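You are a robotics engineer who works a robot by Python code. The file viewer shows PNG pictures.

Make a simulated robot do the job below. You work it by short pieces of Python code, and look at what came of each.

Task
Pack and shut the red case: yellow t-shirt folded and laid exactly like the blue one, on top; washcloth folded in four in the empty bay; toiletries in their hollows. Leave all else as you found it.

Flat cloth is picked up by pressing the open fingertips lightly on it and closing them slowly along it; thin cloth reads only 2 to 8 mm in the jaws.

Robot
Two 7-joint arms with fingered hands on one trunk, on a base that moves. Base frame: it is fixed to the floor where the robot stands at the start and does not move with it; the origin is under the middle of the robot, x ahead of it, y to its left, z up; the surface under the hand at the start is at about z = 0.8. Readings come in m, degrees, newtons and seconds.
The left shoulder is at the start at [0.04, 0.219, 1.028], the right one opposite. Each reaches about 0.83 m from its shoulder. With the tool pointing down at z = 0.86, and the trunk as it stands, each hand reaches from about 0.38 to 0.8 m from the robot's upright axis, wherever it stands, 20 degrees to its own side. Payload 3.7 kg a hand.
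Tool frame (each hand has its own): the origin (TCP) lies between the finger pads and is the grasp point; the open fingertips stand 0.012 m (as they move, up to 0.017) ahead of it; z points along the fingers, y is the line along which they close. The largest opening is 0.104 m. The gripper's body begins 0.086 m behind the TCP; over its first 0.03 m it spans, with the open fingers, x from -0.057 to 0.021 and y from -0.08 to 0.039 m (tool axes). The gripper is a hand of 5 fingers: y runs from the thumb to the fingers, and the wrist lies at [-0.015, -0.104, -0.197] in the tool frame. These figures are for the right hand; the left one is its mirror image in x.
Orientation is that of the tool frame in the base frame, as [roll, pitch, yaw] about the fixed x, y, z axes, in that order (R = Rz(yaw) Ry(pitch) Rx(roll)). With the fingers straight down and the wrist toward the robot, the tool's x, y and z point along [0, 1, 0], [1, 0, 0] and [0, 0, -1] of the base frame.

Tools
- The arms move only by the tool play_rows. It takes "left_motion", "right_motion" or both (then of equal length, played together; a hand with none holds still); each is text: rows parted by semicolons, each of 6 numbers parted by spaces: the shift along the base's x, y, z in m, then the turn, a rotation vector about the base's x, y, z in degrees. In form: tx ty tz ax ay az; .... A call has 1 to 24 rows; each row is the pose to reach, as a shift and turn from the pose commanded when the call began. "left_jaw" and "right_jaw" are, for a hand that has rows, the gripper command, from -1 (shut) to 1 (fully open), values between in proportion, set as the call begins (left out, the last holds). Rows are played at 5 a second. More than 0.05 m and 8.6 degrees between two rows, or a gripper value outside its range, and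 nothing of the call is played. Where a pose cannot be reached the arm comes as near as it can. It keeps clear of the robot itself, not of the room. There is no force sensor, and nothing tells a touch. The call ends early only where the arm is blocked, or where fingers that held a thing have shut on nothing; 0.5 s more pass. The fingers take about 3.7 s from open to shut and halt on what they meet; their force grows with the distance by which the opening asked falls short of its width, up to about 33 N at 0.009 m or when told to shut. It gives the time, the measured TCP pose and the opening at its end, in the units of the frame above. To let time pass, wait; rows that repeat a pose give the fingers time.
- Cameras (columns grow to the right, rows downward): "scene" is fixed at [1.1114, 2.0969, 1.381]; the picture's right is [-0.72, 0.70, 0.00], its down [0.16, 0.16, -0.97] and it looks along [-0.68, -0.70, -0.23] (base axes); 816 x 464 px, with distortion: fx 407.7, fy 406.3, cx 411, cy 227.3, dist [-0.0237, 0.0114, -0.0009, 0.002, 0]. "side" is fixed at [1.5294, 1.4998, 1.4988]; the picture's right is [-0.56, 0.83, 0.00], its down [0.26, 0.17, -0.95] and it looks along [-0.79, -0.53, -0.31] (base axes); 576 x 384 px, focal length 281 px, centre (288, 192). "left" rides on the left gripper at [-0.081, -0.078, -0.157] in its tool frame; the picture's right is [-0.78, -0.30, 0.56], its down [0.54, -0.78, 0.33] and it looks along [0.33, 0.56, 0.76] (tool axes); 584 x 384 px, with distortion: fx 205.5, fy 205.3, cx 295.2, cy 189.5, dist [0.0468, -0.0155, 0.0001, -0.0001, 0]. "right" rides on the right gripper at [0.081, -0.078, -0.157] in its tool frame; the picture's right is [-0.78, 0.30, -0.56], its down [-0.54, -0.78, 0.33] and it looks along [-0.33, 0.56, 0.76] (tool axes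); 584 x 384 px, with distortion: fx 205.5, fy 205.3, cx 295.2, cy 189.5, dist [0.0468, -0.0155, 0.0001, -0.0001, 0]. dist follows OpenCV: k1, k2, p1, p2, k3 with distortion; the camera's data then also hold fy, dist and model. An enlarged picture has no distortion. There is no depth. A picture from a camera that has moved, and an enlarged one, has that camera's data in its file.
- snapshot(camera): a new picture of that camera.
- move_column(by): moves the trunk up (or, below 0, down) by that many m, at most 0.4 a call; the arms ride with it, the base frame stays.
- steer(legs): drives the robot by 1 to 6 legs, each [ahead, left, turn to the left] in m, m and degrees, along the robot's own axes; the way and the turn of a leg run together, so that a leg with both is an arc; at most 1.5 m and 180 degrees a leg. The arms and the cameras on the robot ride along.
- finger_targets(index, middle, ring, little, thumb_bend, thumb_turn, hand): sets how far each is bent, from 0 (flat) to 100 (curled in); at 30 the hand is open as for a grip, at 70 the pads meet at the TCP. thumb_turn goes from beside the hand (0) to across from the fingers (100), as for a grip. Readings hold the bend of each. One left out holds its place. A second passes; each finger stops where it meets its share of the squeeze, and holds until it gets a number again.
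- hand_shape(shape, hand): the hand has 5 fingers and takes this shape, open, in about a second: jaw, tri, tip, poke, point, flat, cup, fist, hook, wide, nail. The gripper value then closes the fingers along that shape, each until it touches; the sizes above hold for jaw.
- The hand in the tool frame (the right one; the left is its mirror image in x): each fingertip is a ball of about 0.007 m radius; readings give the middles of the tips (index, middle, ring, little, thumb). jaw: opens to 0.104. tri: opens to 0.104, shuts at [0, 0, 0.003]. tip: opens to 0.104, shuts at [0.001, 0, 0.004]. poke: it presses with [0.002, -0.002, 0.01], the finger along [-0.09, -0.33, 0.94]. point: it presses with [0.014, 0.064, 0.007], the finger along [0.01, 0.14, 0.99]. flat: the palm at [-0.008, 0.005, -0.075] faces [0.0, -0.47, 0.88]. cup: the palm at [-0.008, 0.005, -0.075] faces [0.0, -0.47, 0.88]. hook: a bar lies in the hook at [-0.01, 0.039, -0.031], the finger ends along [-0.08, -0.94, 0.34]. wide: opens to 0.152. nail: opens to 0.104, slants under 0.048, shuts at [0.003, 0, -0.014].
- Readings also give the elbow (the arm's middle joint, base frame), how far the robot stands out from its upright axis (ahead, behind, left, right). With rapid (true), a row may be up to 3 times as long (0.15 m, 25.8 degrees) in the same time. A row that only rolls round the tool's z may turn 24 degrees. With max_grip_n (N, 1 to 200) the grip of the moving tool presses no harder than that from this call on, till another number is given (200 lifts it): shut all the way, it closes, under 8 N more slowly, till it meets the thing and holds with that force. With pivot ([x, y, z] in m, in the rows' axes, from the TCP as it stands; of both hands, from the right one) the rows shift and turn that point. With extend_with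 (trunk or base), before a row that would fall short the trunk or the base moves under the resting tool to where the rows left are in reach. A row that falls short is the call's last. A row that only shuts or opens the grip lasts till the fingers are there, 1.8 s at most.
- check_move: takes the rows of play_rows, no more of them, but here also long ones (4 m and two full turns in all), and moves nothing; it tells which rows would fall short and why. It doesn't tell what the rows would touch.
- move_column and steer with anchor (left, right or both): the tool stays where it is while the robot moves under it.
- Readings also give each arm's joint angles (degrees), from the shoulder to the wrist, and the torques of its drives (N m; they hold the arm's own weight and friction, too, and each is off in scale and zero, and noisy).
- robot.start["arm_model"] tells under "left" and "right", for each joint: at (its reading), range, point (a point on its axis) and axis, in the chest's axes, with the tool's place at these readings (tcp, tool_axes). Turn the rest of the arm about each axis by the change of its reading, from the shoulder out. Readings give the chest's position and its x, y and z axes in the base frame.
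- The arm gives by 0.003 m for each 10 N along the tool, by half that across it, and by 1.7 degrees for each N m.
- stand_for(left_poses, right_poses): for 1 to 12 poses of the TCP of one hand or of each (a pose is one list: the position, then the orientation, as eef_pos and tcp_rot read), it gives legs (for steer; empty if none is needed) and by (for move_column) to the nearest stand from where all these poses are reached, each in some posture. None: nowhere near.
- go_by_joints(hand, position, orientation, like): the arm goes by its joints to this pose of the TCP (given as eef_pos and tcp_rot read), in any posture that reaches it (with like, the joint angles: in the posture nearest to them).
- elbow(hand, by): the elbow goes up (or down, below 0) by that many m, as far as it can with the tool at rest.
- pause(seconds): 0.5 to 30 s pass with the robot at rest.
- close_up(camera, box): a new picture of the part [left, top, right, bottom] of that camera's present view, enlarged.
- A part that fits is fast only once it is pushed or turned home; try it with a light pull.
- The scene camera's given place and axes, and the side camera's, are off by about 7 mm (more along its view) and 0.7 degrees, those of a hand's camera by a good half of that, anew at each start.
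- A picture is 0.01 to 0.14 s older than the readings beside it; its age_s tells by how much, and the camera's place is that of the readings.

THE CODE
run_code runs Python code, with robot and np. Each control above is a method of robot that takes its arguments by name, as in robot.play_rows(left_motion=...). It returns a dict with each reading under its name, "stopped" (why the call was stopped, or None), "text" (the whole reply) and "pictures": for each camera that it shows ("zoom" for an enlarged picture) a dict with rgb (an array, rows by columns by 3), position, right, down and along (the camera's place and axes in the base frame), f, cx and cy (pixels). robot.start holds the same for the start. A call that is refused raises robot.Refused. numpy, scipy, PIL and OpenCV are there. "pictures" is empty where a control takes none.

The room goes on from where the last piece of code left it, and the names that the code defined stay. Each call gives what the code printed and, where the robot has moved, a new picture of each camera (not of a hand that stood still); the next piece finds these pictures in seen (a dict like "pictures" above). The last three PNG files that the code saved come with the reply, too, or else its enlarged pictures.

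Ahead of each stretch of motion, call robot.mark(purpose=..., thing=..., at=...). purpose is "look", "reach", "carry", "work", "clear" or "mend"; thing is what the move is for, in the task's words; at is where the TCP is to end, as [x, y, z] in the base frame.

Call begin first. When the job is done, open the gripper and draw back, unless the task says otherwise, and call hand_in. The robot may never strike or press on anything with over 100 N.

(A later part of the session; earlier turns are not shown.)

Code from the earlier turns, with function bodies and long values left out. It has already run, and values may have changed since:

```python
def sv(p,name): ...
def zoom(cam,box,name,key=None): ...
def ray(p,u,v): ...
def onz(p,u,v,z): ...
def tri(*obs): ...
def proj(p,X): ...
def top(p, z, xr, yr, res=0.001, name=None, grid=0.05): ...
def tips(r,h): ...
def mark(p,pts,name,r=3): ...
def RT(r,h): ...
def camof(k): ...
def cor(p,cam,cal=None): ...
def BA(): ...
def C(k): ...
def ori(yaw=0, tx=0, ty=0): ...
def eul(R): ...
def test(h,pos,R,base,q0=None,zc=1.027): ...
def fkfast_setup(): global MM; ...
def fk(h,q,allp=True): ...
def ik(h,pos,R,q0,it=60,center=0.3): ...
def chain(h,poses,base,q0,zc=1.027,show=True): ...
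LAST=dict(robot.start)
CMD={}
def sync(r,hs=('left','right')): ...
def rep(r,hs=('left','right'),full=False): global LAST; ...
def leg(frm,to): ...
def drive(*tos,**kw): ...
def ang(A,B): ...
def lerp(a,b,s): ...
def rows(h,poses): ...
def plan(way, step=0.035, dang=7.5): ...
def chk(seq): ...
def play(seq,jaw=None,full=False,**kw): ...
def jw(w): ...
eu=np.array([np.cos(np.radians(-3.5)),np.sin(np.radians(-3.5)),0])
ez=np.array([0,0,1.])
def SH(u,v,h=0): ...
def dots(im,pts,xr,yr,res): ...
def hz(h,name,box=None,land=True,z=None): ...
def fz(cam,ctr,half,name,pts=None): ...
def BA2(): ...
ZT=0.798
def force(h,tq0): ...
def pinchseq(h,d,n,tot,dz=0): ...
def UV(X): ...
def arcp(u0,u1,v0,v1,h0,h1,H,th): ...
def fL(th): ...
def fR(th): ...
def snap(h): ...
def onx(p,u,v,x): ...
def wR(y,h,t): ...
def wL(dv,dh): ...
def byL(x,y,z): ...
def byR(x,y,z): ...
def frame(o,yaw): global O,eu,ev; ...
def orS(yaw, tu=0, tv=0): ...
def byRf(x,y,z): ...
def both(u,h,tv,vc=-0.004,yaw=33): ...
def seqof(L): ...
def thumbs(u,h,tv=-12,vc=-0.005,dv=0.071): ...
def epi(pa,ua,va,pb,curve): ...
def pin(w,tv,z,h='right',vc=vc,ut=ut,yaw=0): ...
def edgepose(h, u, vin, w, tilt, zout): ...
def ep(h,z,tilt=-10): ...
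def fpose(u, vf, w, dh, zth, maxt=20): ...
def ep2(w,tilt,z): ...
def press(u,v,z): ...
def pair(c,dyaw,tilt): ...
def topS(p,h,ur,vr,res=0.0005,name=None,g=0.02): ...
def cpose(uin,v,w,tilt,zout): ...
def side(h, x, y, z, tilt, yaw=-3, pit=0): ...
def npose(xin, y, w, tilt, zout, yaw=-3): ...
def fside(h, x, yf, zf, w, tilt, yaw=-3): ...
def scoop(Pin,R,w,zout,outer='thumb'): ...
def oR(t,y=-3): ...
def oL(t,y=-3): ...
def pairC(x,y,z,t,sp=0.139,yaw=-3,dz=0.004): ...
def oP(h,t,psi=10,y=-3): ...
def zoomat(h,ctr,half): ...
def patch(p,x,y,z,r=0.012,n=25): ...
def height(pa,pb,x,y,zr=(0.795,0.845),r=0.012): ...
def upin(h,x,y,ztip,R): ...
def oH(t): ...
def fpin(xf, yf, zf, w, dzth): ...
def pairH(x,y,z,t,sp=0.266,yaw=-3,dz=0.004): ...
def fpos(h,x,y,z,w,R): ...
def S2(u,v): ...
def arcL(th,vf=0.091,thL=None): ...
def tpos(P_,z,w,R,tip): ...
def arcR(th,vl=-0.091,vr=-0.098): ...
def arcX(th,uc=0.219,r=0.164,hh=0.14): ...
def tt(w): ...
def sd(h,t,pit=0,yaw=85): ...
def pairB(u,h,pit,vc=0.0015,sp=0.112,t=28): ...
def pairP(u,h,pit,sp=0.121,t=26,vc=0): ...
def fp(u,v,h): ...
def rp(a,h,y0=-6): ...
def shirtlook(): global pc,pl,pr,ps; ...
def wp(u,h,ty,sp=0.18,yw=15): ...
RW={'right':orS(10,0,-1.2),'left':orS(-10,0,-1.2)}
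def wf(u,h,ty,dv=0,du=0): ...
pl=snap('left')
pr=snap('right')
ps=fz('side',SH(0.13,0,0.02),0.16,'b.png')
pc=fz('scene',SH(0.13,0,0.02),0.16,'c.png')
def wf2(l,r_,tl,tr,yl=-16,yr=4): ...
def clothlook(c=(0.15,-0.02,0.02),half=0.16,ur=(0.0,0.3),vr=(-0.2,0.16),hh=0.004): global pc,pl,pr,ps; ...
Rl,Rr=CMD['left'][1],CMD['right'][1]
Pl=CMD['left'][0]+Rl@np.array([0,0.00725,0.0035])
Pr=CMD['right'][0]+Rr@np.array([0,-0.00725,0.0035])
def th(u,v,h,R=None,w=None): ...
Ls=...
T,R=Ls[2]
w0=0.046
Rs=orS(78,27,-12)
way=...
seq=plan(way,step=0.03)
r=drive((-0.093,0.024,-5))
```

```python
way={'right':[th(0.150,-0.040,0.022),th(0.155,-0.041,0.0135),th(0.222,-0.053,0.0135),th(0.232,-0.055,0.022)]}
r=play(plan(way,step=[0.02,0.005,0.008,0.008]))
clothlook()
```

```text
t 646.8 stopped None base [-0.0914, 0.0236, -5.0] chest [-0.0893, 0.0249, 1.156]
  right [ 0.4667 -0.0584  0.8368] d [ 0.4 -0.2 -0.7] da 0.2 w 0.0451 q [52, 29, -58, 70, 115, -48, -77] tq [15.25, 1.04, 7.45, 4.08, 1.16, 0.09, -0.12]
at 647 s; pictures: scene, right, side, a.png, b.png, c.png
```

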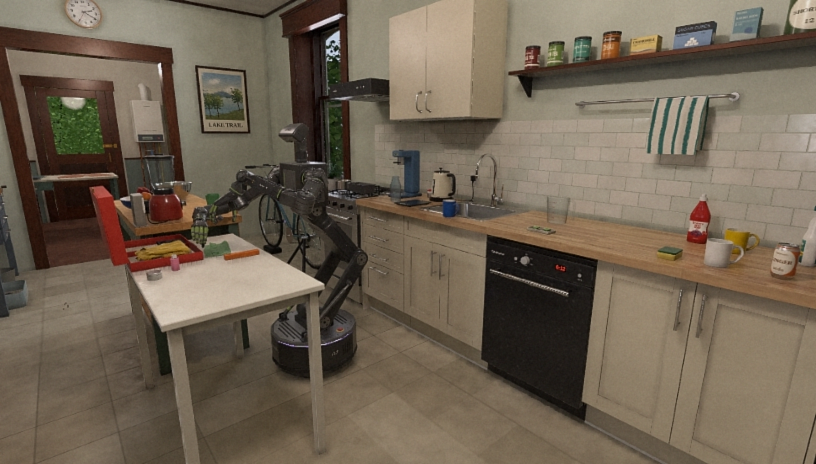

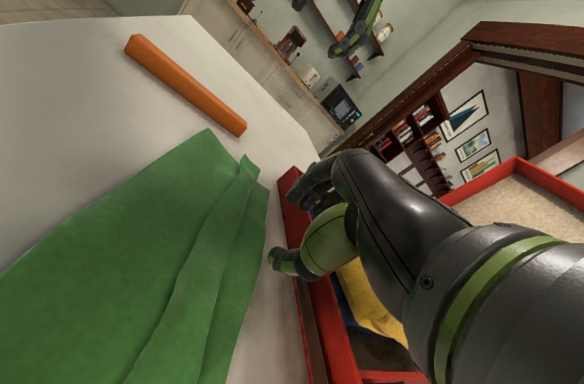

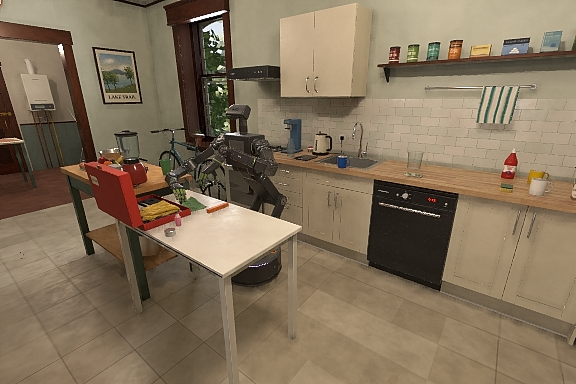

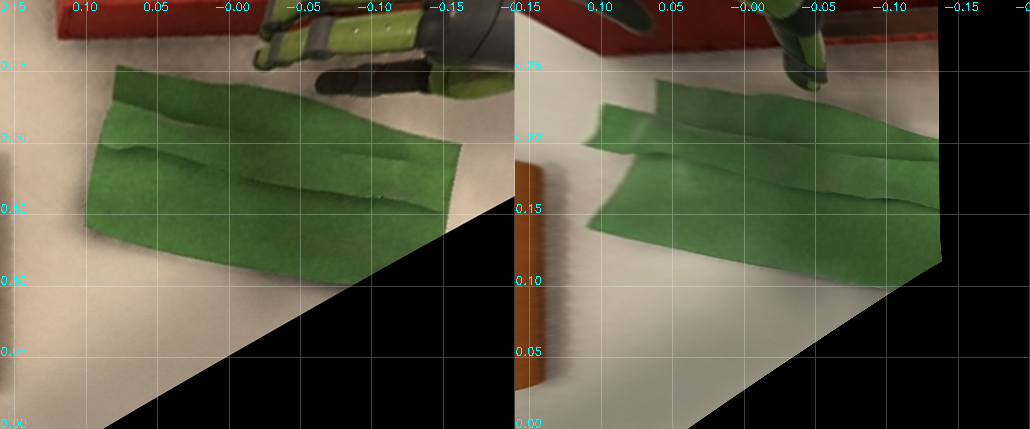

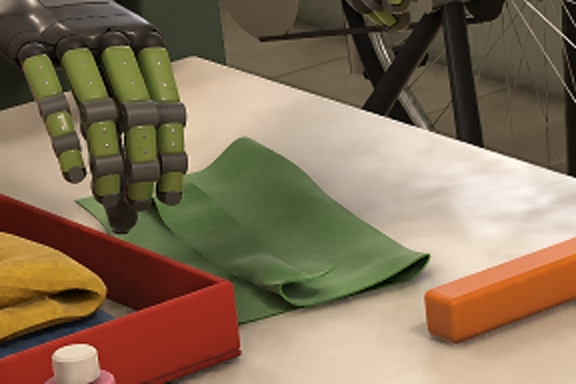

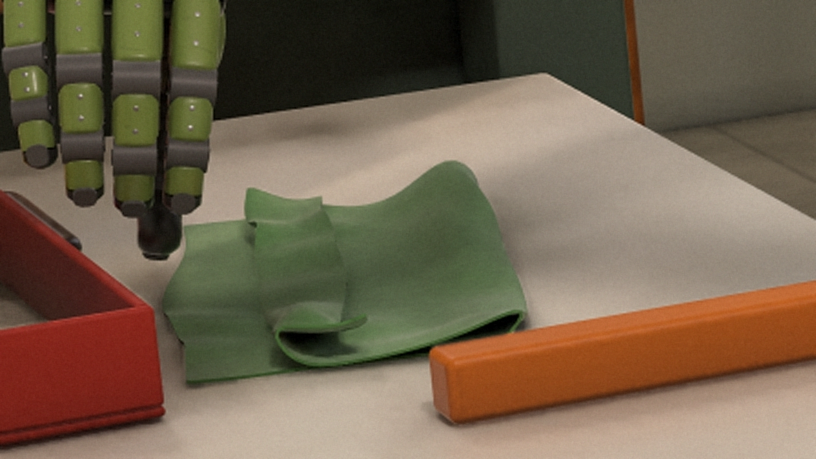

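```python
print('told',UV(tips(LAST,'right')[4]).round(4))
ps=fz('side',SH(0.2,-0.04,0.01),0.07,'b.png');pc=fz('scene',SH(0.2,-0.04,0.01),0.07,'c.png')
a=hz('right','a.png',box=[110,140,330,384],land=False)
```

```text
told [ 0.2322 -0.0564  0.022 ]
at 647 s; pictures: b.png, c.png, a.png
```

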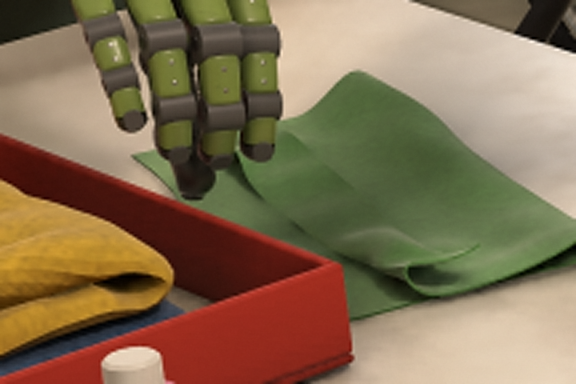

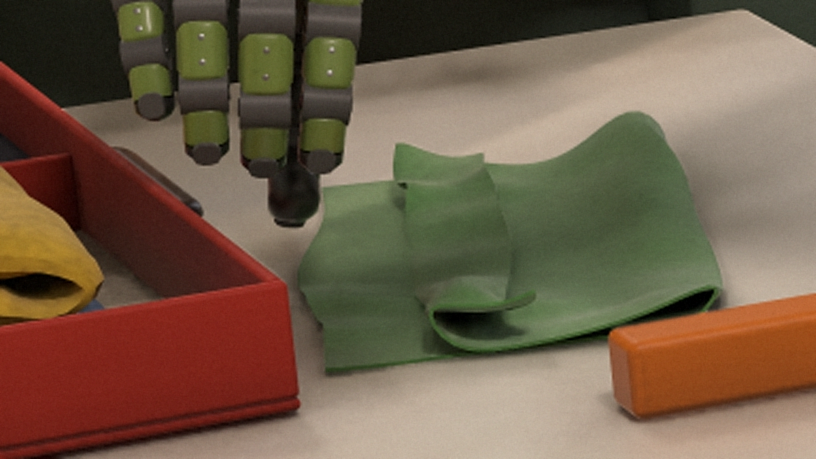

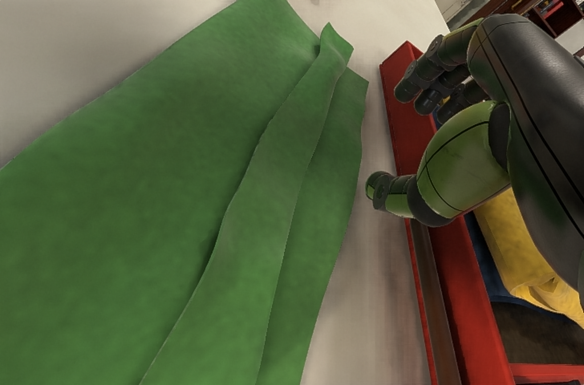

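```python
for nm,o in [('thumb bottom',[(ps,192,199),(pc,290,226)]),('FR',[(ps,133,156),(pc,324,187)]),('stripL',[(ps,480,244),(pc,536,293)])]:
    X,e=tri(*o);print(nm,UV(X).round(4),e)
# strip edge in the right cam (zoom a) against the left cam's rectified view
for uv in [(255,160),(225,215),(205,275),(165,350)]:
    print([UV(onz(a,*uv,ZT+hh)).round(3)[:2] for hh in (0.004,0.008,0.012,0.016)])
b=topS(pl,0.008,(0.1,0.27),(-0.17,0.12),0.0003,'b.png',0.02)
c=topS(a,0.008,(0.1,0.27),(-0.17,0.12),0.0003,'c.png',0.02)
```

```text
thumb bottom [ 0.2356 -0.0581  0.0151] [0.0002, 0.0002]
FR [ 0.2022 -0.1653 -0.0004] [0.0006, 0.0006]
stripL [0.195 0.09  0.019] [0.0002, 0.0002]
[array([ 0.168, -0.058]), array([ 0.166, -0.061]), array([ 0.165, -0.064]), array([ 0.163, -0.068])]
[array([ 0.162, -0.087]), array([ 0.161, -0.09 ]), array([ 0.159, -0.092]), array([ 0.158, -0.094])]
[array([ 0.162, -0.109]), array([ 0.16 , -0.111]), array([ 0.159, -0.112]), array([ 0.158, -0.114])]
[array([ 0.157, -0.13 ]), array([ 0.156, -0.131]), array([ 0.155, -0.132]), array([ 0.154, -0.133])]
at 647 s; pictures: b.png, c.png
```

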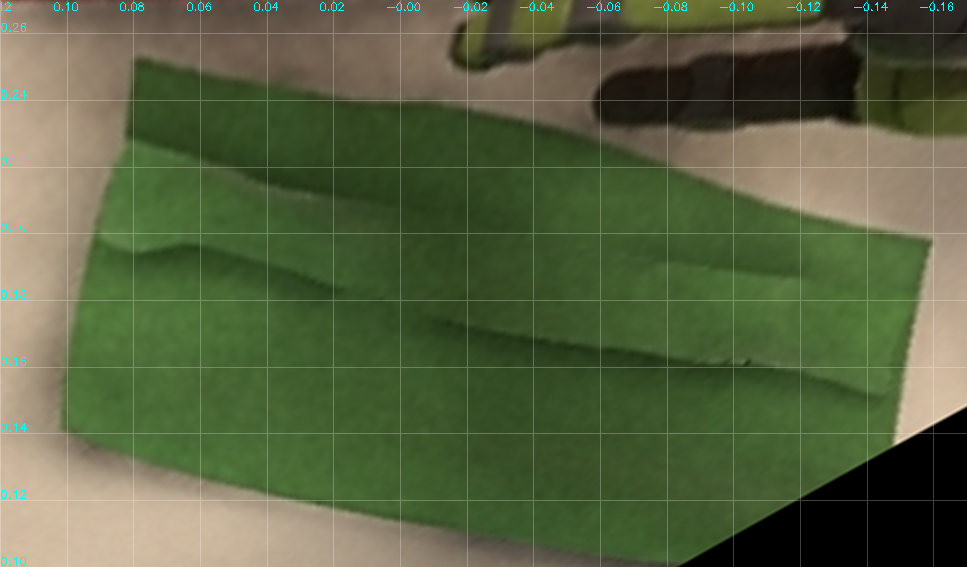

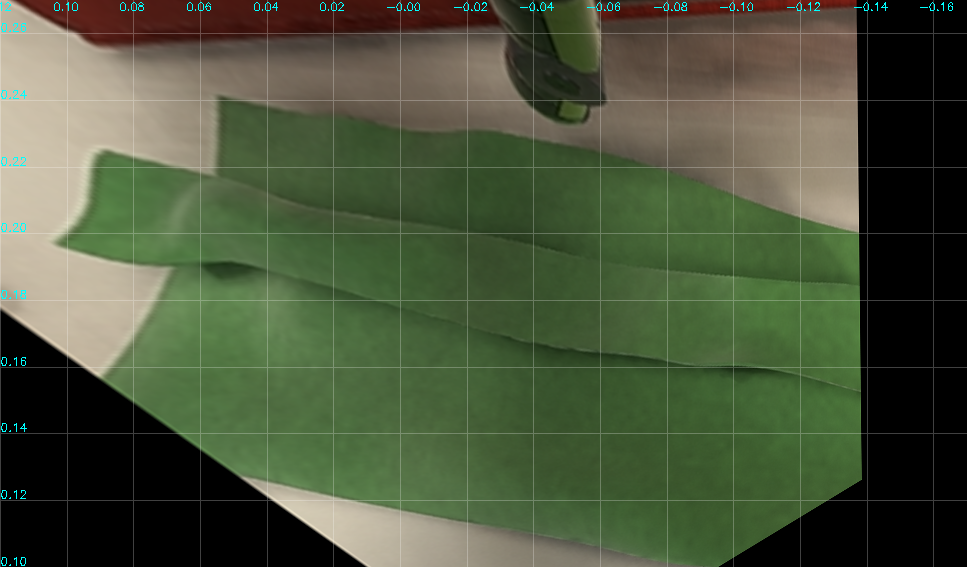

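```python
way={'right':[th(0.20,-0.08,0.04),th(0.135,-0.128,0.036),th(0.134,-0.130,0.017),th(0.145,-0.131,0.0125),th(0.200,-0.137,0.0125)]}
r=play(plan(way,step=[0.025,0.025,0.01,0.006,0.007]))
clothlook()
```

```text
t 650.7 stopped None base [-0.0914, 0.0236, -5.0] chest [-0.0895, 0.0245, 1.1567]
  right [ 0.4274 -0.1366  0.8283] d [0.7 0.2 0.3] da 0.2 w 0.0451 q [45, 40, -53, 76, 120, -52, -83] tq [12.85, 3.1, 7.09, 3.33, 1.11, 0.14, -0.09]
at 651 s; pictures: scene, right, side, a.png, b.png, c.png
```

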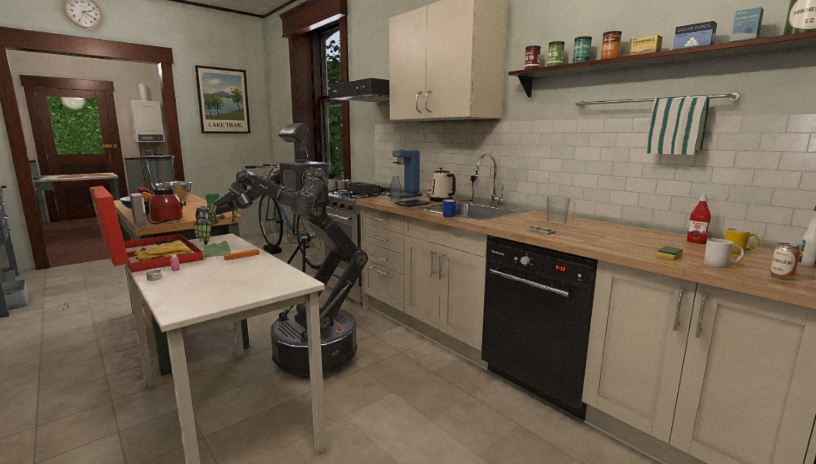

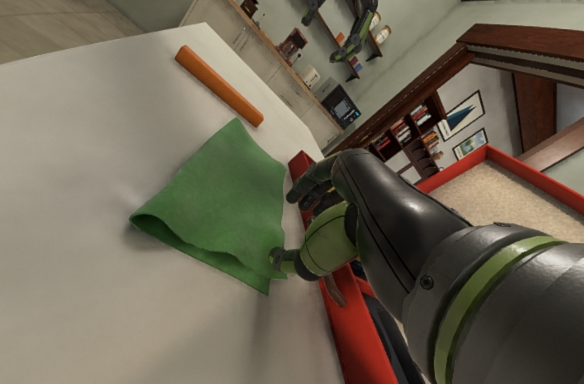

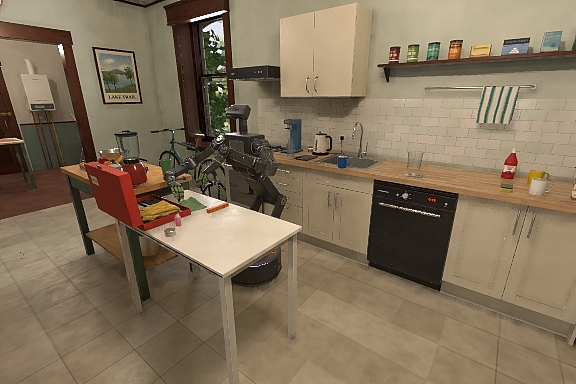

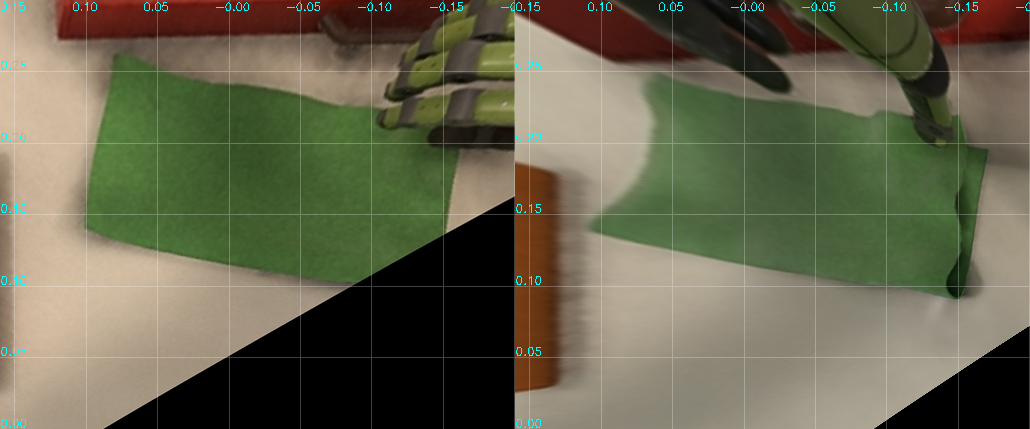

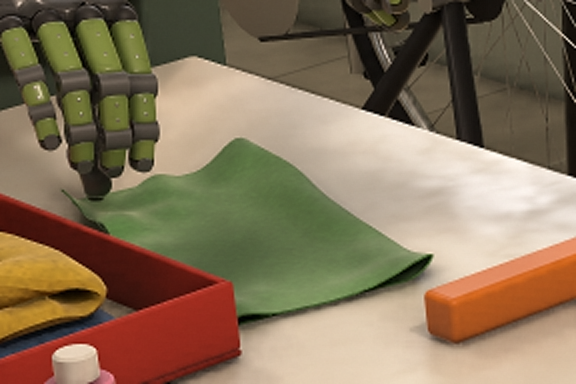

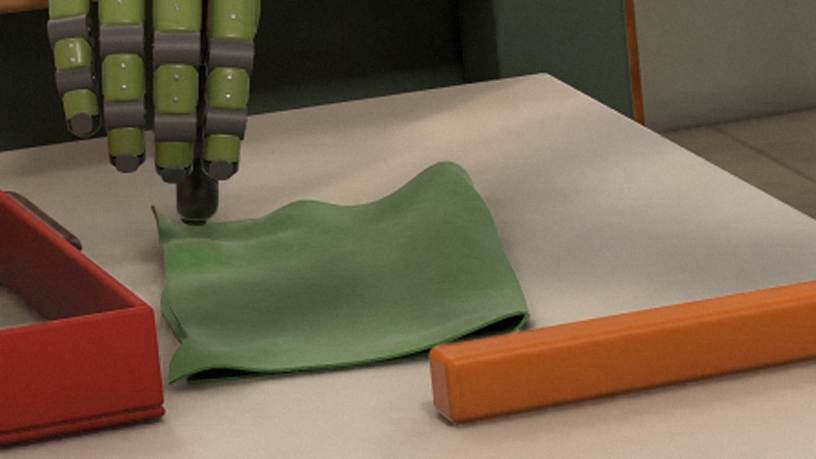

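```python
ctr=SH(0.176,-0.032);up=CMD['right'][0]+ez*0.02
frame(ctr[:2],-16.6)
w0=0.038;Rf=orS(90,2.3,0)
Pin=S2(0.006,-0.086);Z0=0.8015
robot.mark(purpose='reach',thing='washcloth',at=scoop(Pin,Rf,w0,Z0)[0].tolist())
way={'right':[(up,CMD['right'][1]),scoop(Pin,Rf,w0,Z0+0.024)]}
seq=plan(way,step=0.015);chk(seq)
r=play(seq,jaw={'right':jw(w0)})
print([UV(t).round(3) for t in tips(LAST,'right')])
clothlook((0,0,0.02),0.16,(-0.12,0.12),(-0.18,0.18))
a=hz('right','c.png',box=[170,130,375,310])
```

```text
every row is in reach
right fingertips at the last pose, as now bent (base frame): [[0.385, -0.133, 0.827], [0.401, -0.138, 0.827], [0.417, -0.142, 0.83], [0.432, -0.146, 0.843], [0.373, -0.193, 0.825]]
t 653.0 stopped None base [-0.0914, 0.0236, -5.0] chest [-0.0896, 0.0245, 1.1567]
  right [ 0.3822 -0.1633  0.8298] d [ 0.8  0.5 -0.3] da 0.2 w 0.0365 q [60, 46, -71, 90, 97, -57, -46] tq [12.84, 1.91, 7.86, 1.65, 0.73, 0.4, -0.08]
[array([ 0.001, -0.086,  0.029]), array([ 0.017, -0.086,  0.029]), array([ 0.034, -0.085,  0.032]), array([ 0.05 , -0.084,  0.044]), array([ 0.007, -0.137,  0.027])]
at 653 s; pictures: scene, right, side, a.png, b.png, c.png
```

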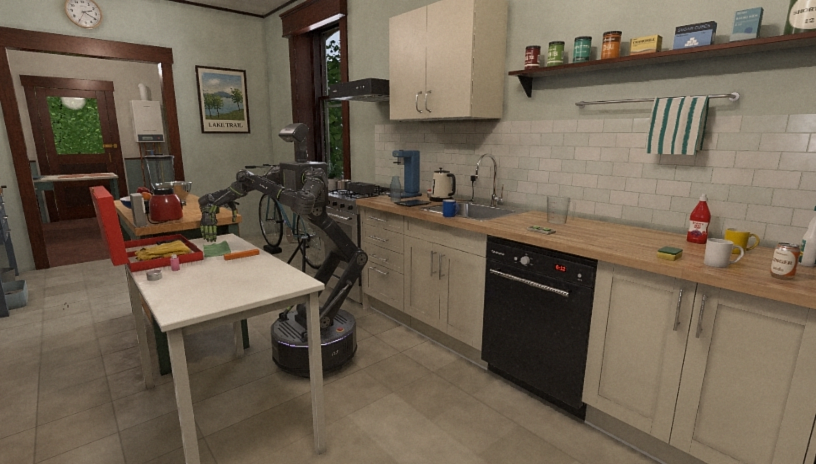

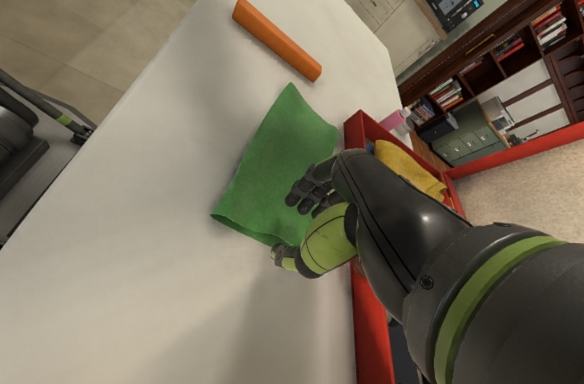

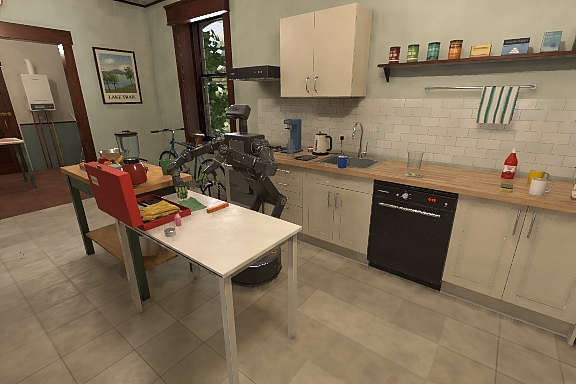

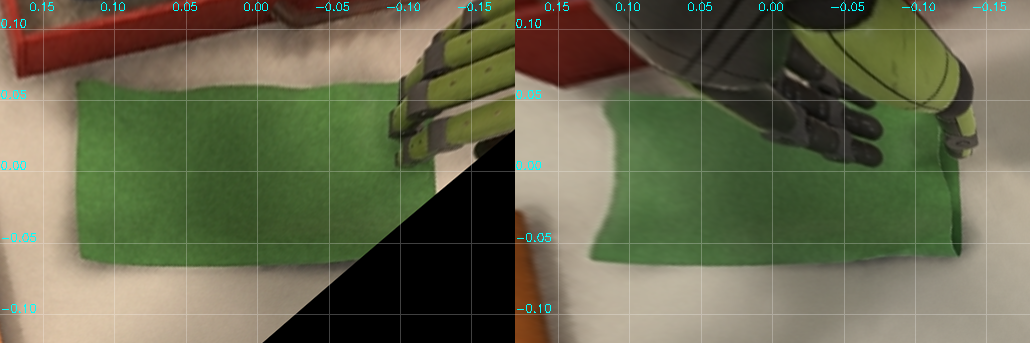

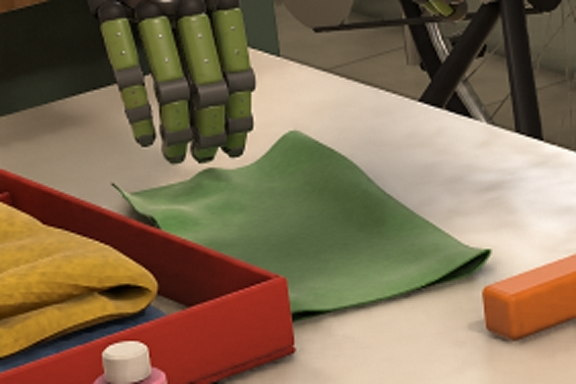

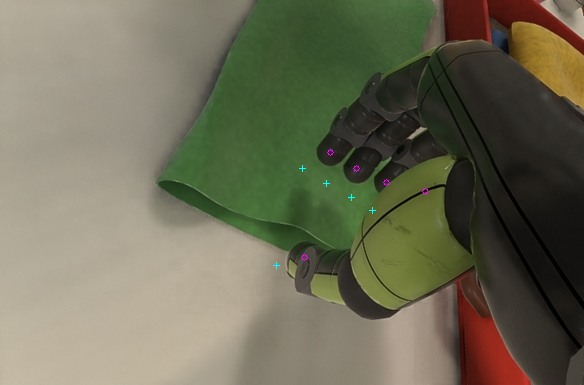

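```python
Pin=S2(0.005,-0.088)
r=play(plan({'right':[scoop(Pin,Rf,w0,Z0+0.006),scoop(Pin,Rf,w0,Z0)]},step=[0.009,0.003]))
dz=r['right_eef_pos'][2]-CMD['right'][0][2];print('dz',dz)
if dz<0.0016:
    Z0-=0.0026-max(dz,0);r=play({'right':[scoop(Pin,Rf,w0,Z0)]*2});dz=r['right_eef_pos'][2]-CMD['right'][0][2];print('dz',dz,Z0)
if dz>=0.0014:
    robot.mark(purpose='work',thing='washcloth',at=SH(0.005,0.08,0.02).tolist())
    r=play({'right':[scoop(Pin,Rf,max(0,w0-0.0056*(k+0.3)),Z0) for k in range(10)]},jaw={'right':-1},full=True)
a=hz('right','a.png',box=[170,130,375,310],land=False)
ps=fz('side',SH(0,-0.06,0.02),0.12,'b.png');pc=fz('scene',SH(0,-0.06,0.02),0.12,'c.png')
```

```text
t 654.3 stopped None base [-0.0914, 0.0236, -5.0] chest [-0.0904, 0.0249, 1.1566]
  right [ 0.3812 -0.1645  0.8079] d [1.4 1.  1.8] da 0.4 w 0.037 q [58, 46, -71, 88, 96, -55, -48] tq [11.41, 1.28, 5.67, 1.83, 0.49, 0.2, -0.09]
dz 0.0018493600631197538
t 658.2 stopped None base [-0.0914, 0.0236, -5.0] chest [-0.0902, 0.0248, 1.1562]
  right [ 0.3865 -0.1471  0.807 ] d [1.3 0.2 1.7] da 0.4 w 0.0 q [59, 43, -73, 88, 96, -54, -46] tq [12.01, 1.37, 5.9, 2.59, 0.57, 0.14, -0.13]
    bend [71.0, 72.0, 72.0, 72.0, 75.0, 100.0] tips [[0.0061, -0.0005, 0.003], [-0.0121, -0.0021, 0.0034], [-0.0271, -0.0008, 0.0005], [-0.0427, 0.0014, -0.0123], [-0.0016, -0.0016, 0.0004]] elbow [0.1221, -0.419, 1.0379]
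at 658 s; pictures: scene, right, side, a.png, b.png, c.png
```

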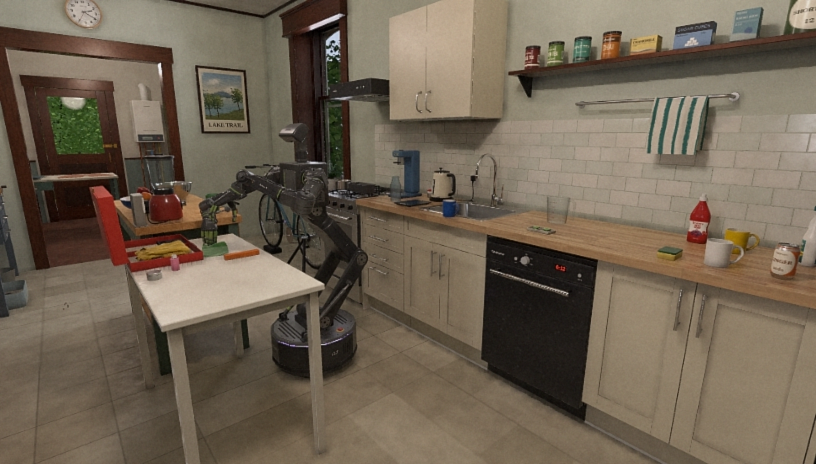

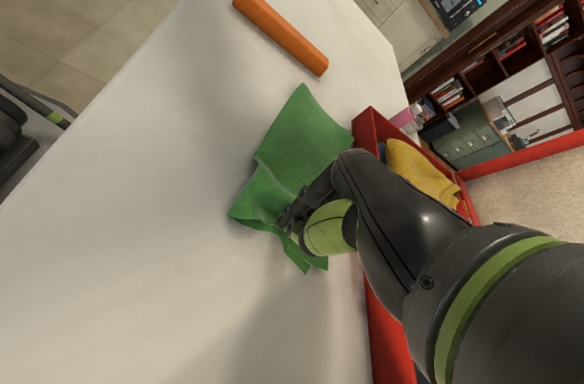

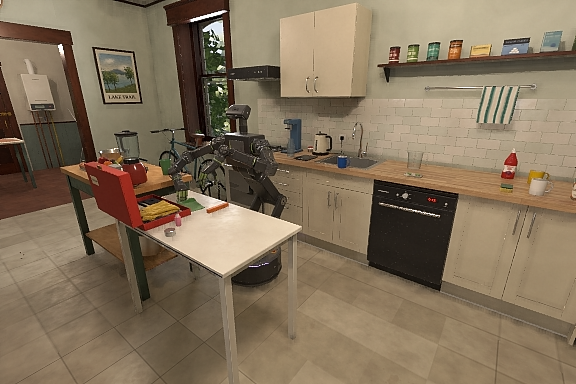

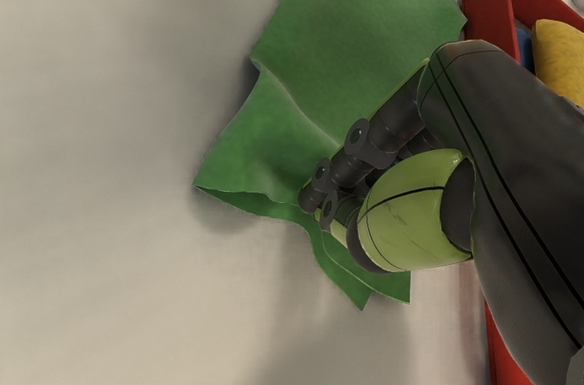

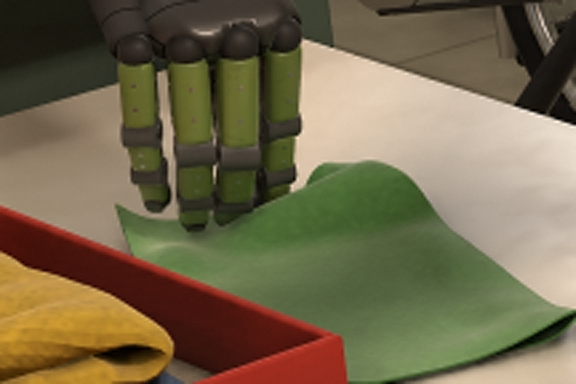

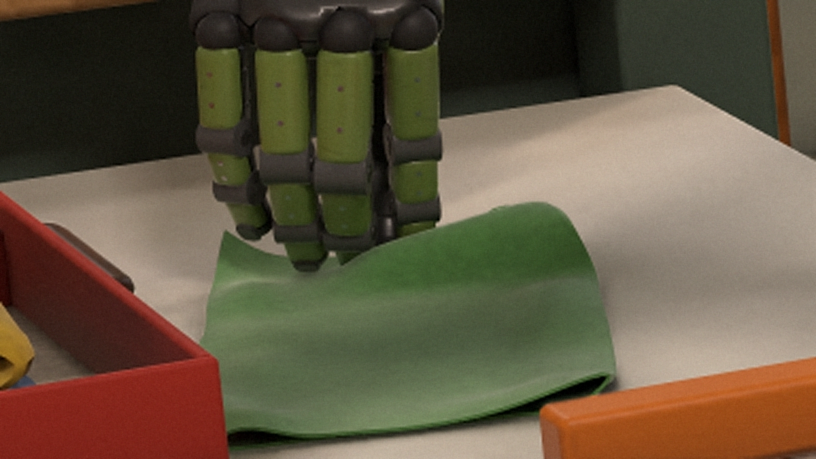

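```python
c=UV(CMD['right'][0]);print(c)
def f2(v,h,t,u=0.005): return (SH(u,v,h),orS(90,t,0))
r=play(plan({'right':[f2(-0.094,0.02,2),f2(-0.088,0.042,0)]},step=[0.005,0.008]),full=True)
a=hz('right','a.png',box=[170,110,375,310],land=False)
ps=fz('side',SH(0,-0.03,0.02),0.14,'b.png');pc=fz('scene',SH(0,-0.03,0.02),0.14,'c.png')
```

```text
[ 0.005  -0.0954  0.0073]
t 660.5 stopped None base [-0.0914, 0.0236, -5.0] chest [-0.0895, 0.0245, 1.1562]
  right [ 0.3884 -0.1397  0.8398] d [ 1.   0.5 -0.2] da 0.4 w 0.0 q [64, 43, -73, 90, 94, -58, -40] tq [13.92, 1.62, 7.72, 1.37, 0.83, 0.32, -0.05]
    bend [70.0, 71.0, 71.0, 71.0, 71.0, 100.0] tips [[0.0072, 0.0032, 0.0036], [-0.0107, 0.0033, 0.0041], [-0.0277, 0.0035, 0.0013], [-0.0433, 0.0061, -0.0122], [-0.002, -0.005, 0.0018]] elbow [0.133, -0.418, 1.053]
at 660 s; pictures: scene, right, side, a.png, b.png, c.png
```

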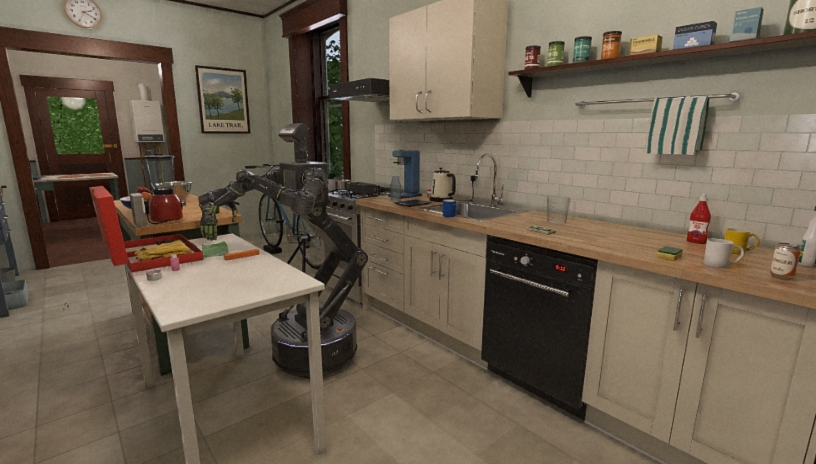

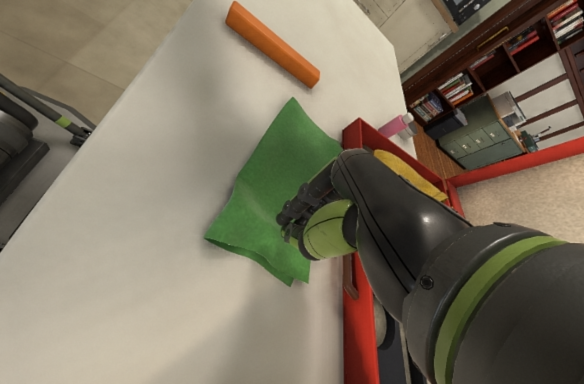

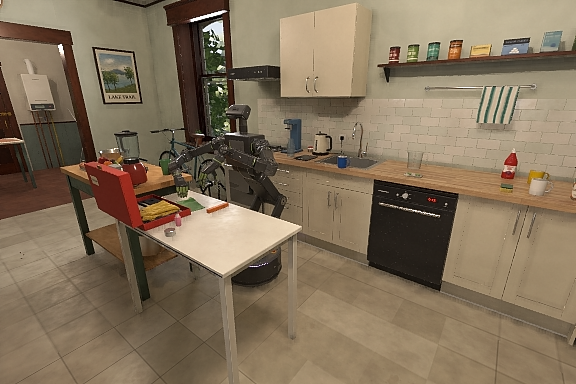

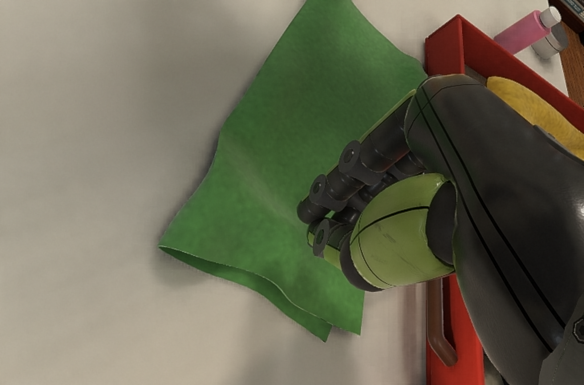

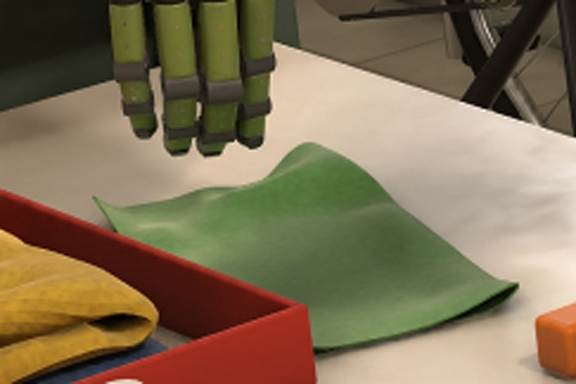

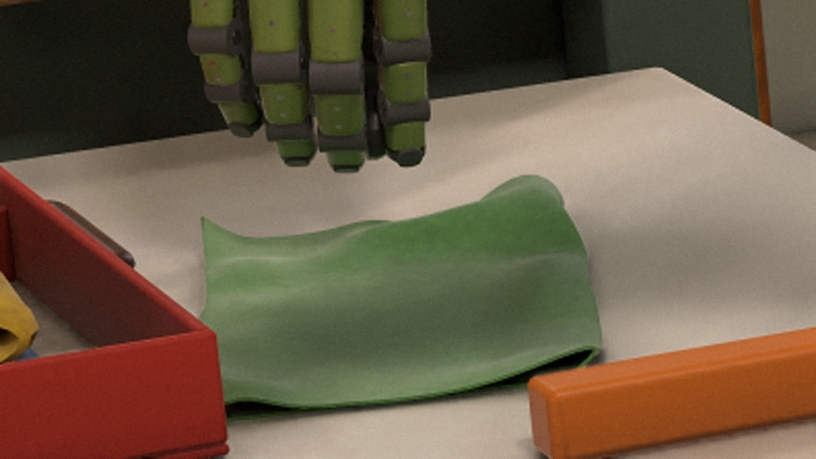

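```python
clothlook((0,0,0.02),0.16,(-0.12,0.12),(-0.18,0.18),0.002)
```

```text
at 660 s; pictures: a.png, b.png, c.png
```

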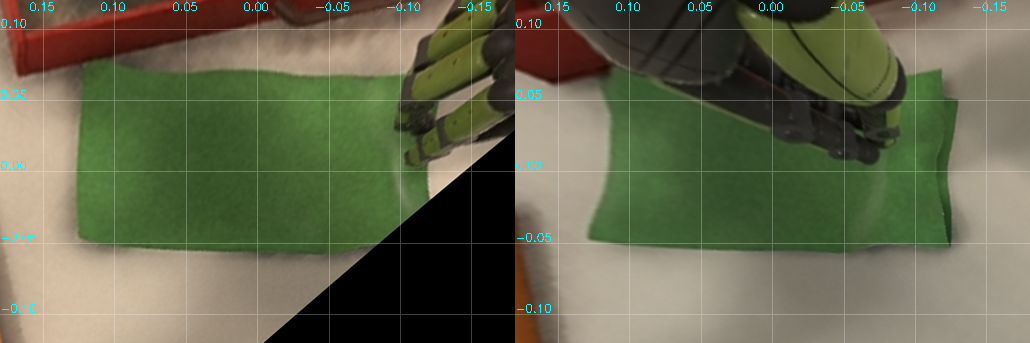

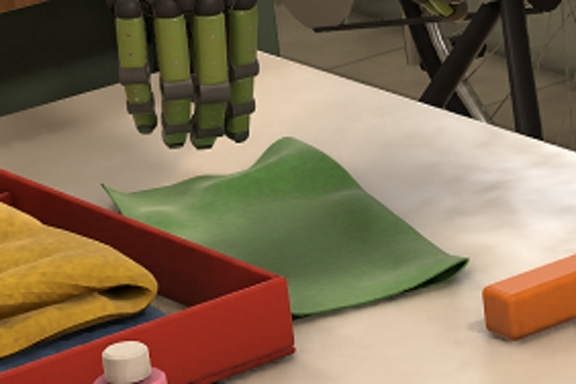

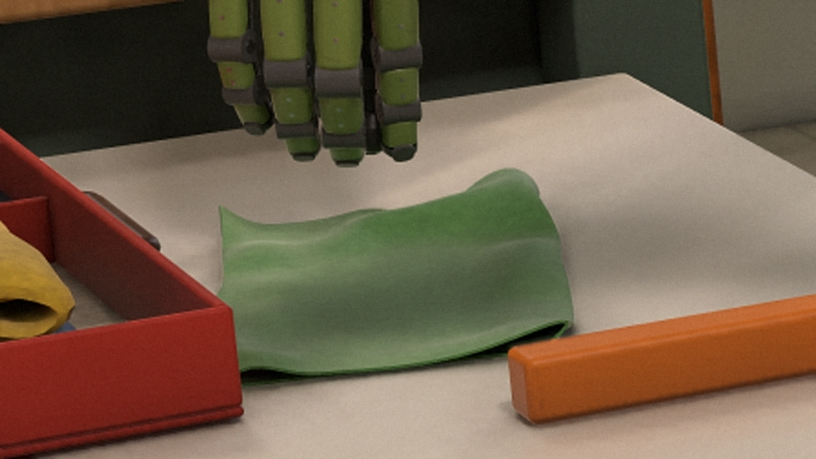

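```python
robot.mark(purpose='mend',thing='washcloth',at=SH(0.012,-0.08,0.01).tolist())
w0=0.046;Rf=orS(90,0.3,0);Pin=S2(0.012,-0.073);Z0=0.8008
seq=plan({'right':[scoop(Pin,Rf,w0,Z0+0.024)]},step=0.0022);print(len(seq['right']))
r=play(seq,jaw={'right':jw(w0)})
print([UV(t).round(4) for t in tips(LAST,'right')])
r=play(plan({'right':[scoop(Pin,Rf,w0,Z0+0.006),scoop(Pin,Rf,w0,Z0)]},step=[0.009,0.003]))
dz=r['right_eef_pos'][2]-CMD['right'][0][2];print('dz',dz)
print([UV(t).round(4) for t in tips(LAST,'right')])
if dz>=0.0014:
    robot.mark(purpose='work',thing='washcloth',at=SH(0.005,0.08,0.02).tolist())
    r=play({'right':[scoop(Pin,Rf,max(0,w0-0.0056*(k+0.3)),Z0) for k in range(11)]},jaw={'right':-1},full=True)
a=hz('right','a.png',box=[170,130,375,310],land=False)
ps=fz('side',SH(0,-0.06,0.02),0.12,'b.png');pc=fz('scene',SH(0,-0.06,0.02),0.12,'c.png')
```

```text
10
t 662.7 stopped None base [-0.0914, 0.0236, -5.0] chest [-0.0895, 0.0244, 1.1562]
  right [ 0.3905 -0.1573  0.8281] d [ 0.8 -0.5 -0.4] da 0.3 w 0.0459 q [62, 44, -72, 88, 95, -58, -44] tq [13.37, 2.02, 8.03, 2.26, 0.85, 0.34, -0.08]
[array([ 0.0071, -0.0728,  0.026 ]), array([ 0.0244, -0.0737,  0.026 ]), array([ 0.041 , -0.0728,  0.0308]), array([ 0.0559, -0.0703,  0.0419]), array([ 0.0133, -0.1351,  0.0265])]
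t 663.9 stopped None base [-0.0914, 0.0236, -5.0] chest [-0.0903, 0.0248, 1.1566]
  right [ 0.3906 -0.1567  0.8068] d [0.9 0.1 2.3] da 0.3 w 0.0473 q [60, 43, -72, 86, 95, -56, -47] tq [11.39, 1.7, 6.0, 1.65, 0.44, 0.14, -0.02]
dz 0.0023416600712335978
[array([ 0.007 , -0.0726,  0.0053]), array([ 0.0242, -0.073 ,  0.0048]), array([ 0.0408, -0.0721,  0.0096]), array([ 0.0557, -0.0696,  0.0208]), array([ 0.0133, -0.1345,  0.0051])]
t 668.2 stopped None base [-0.0914, 0.0236, -5.0] chest [-0.0901, 0.0248, 1.1565]
  right [ 0.3971 -0.1352  0.8063] d [ 0.8 -0.4  2. ] da 0.3 w 0.0 q [60, 40, -73, 85, 93, -56, -44] tq [11.9, 1.35, 6.3, 1.57, 0.51, 0.26, -0.17]
    bend [72.0, 72.0, 72.0, 72.0, 75.0, 100.0] tips [[0.0057, -0.0038, 0.0018], [-0.0129, -0.0002, 0.0024], [-0.0281, -0.0009, 0.001], [-0.043, 0.0005, -0.0119], [-0.0017, 0.0029, -0.0011]] elbow [0.1371, -0.4041, 1.036]
at 669 s; pictures: scene, right, side, a.png, b.png, c.png
```

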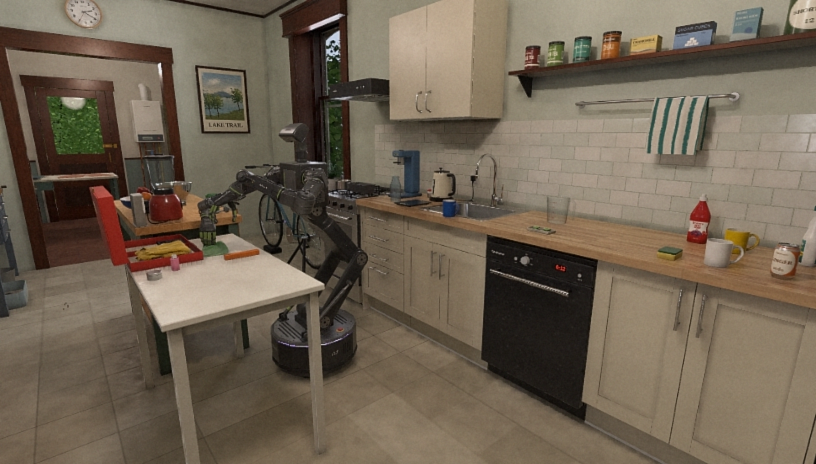

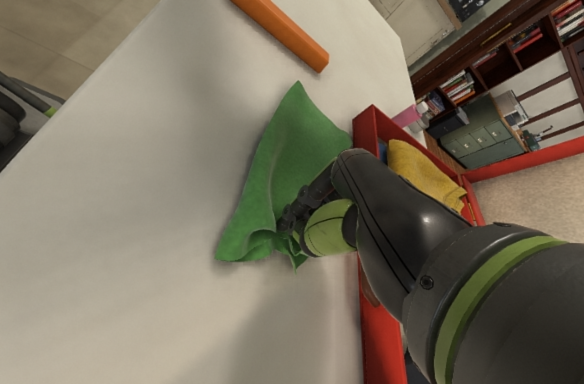

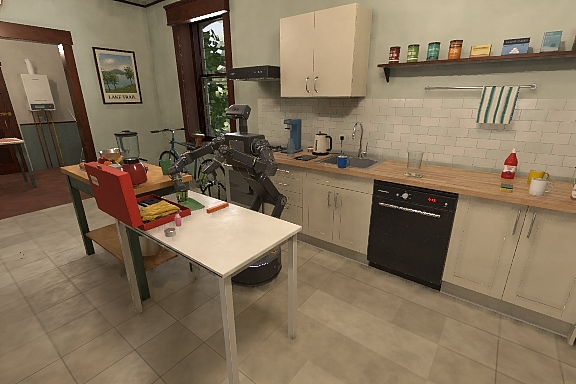

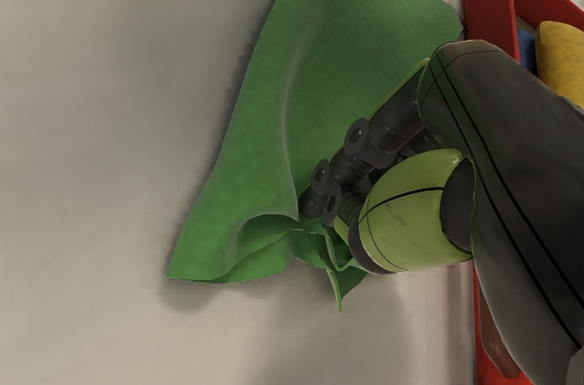

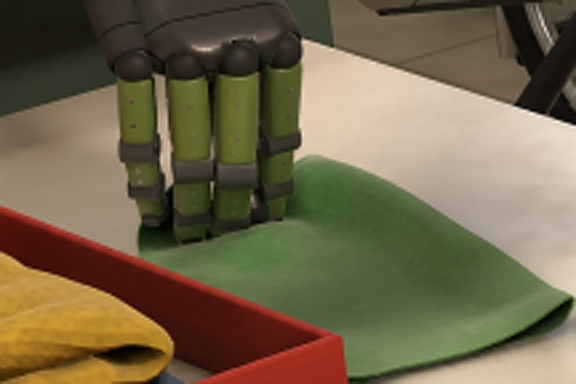

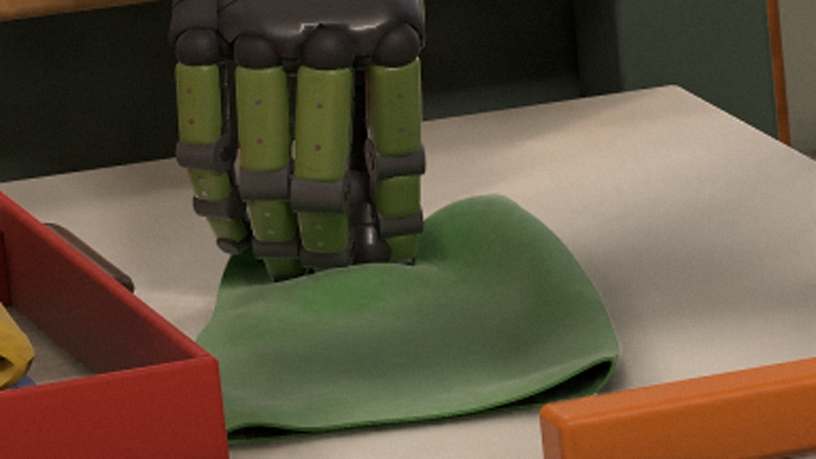

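```python
c=UV(CMD['right'][0]);print(c)
def f2(v,h,t,u=0.012): return (SH(u,v,h),orS(90,t,0))
r=play(plan({'right':[f2(-0.080,0.02,0),f2(-0.078,0.045,0)]},step=[0.005,0.008]),full=True)
a=hz('right','a.png',box=[170,110,375,310],land=False)
ps=fz('side',SH(0,-0.03,0.02),0.14,'b.png');pc=fz('scene',SH(0,-0.03,0.02),0.14,'c.png')
```

```text
[ 0.012  -0.0803  0.0063]
t 673.2 stopped None base [-0.0914, 0.0236, -5.0] chest [-0.0895, 0.0248, 1.1558]
  right [ 0.3979 -0.1324  0.8422] d [ 1.   0.2 -0.8] da 0.4 w 0.0 q [65, 41, -74, 88, 94, -58, -40] tq [14.15, 0.98, 7.48, 2.27, 0.75, 0.48, -0.06]
    bend [71.0, 72.0, 71.0, 71.0, 76.0, 100.0] tips [[0.008, -0.0001, 0.0026], [-0.011, 0.0006, 0.0031], [-0.0275, 0.0031, 0.0008], [-0.0428, 0.0051, -0.0114], [-0.0018, 0.002, -0.0034]] elbow [0.1421, -0.4099, 1.0542]
at 673 s; pictures: scene, right, side, a.png, b.png, c.png
```

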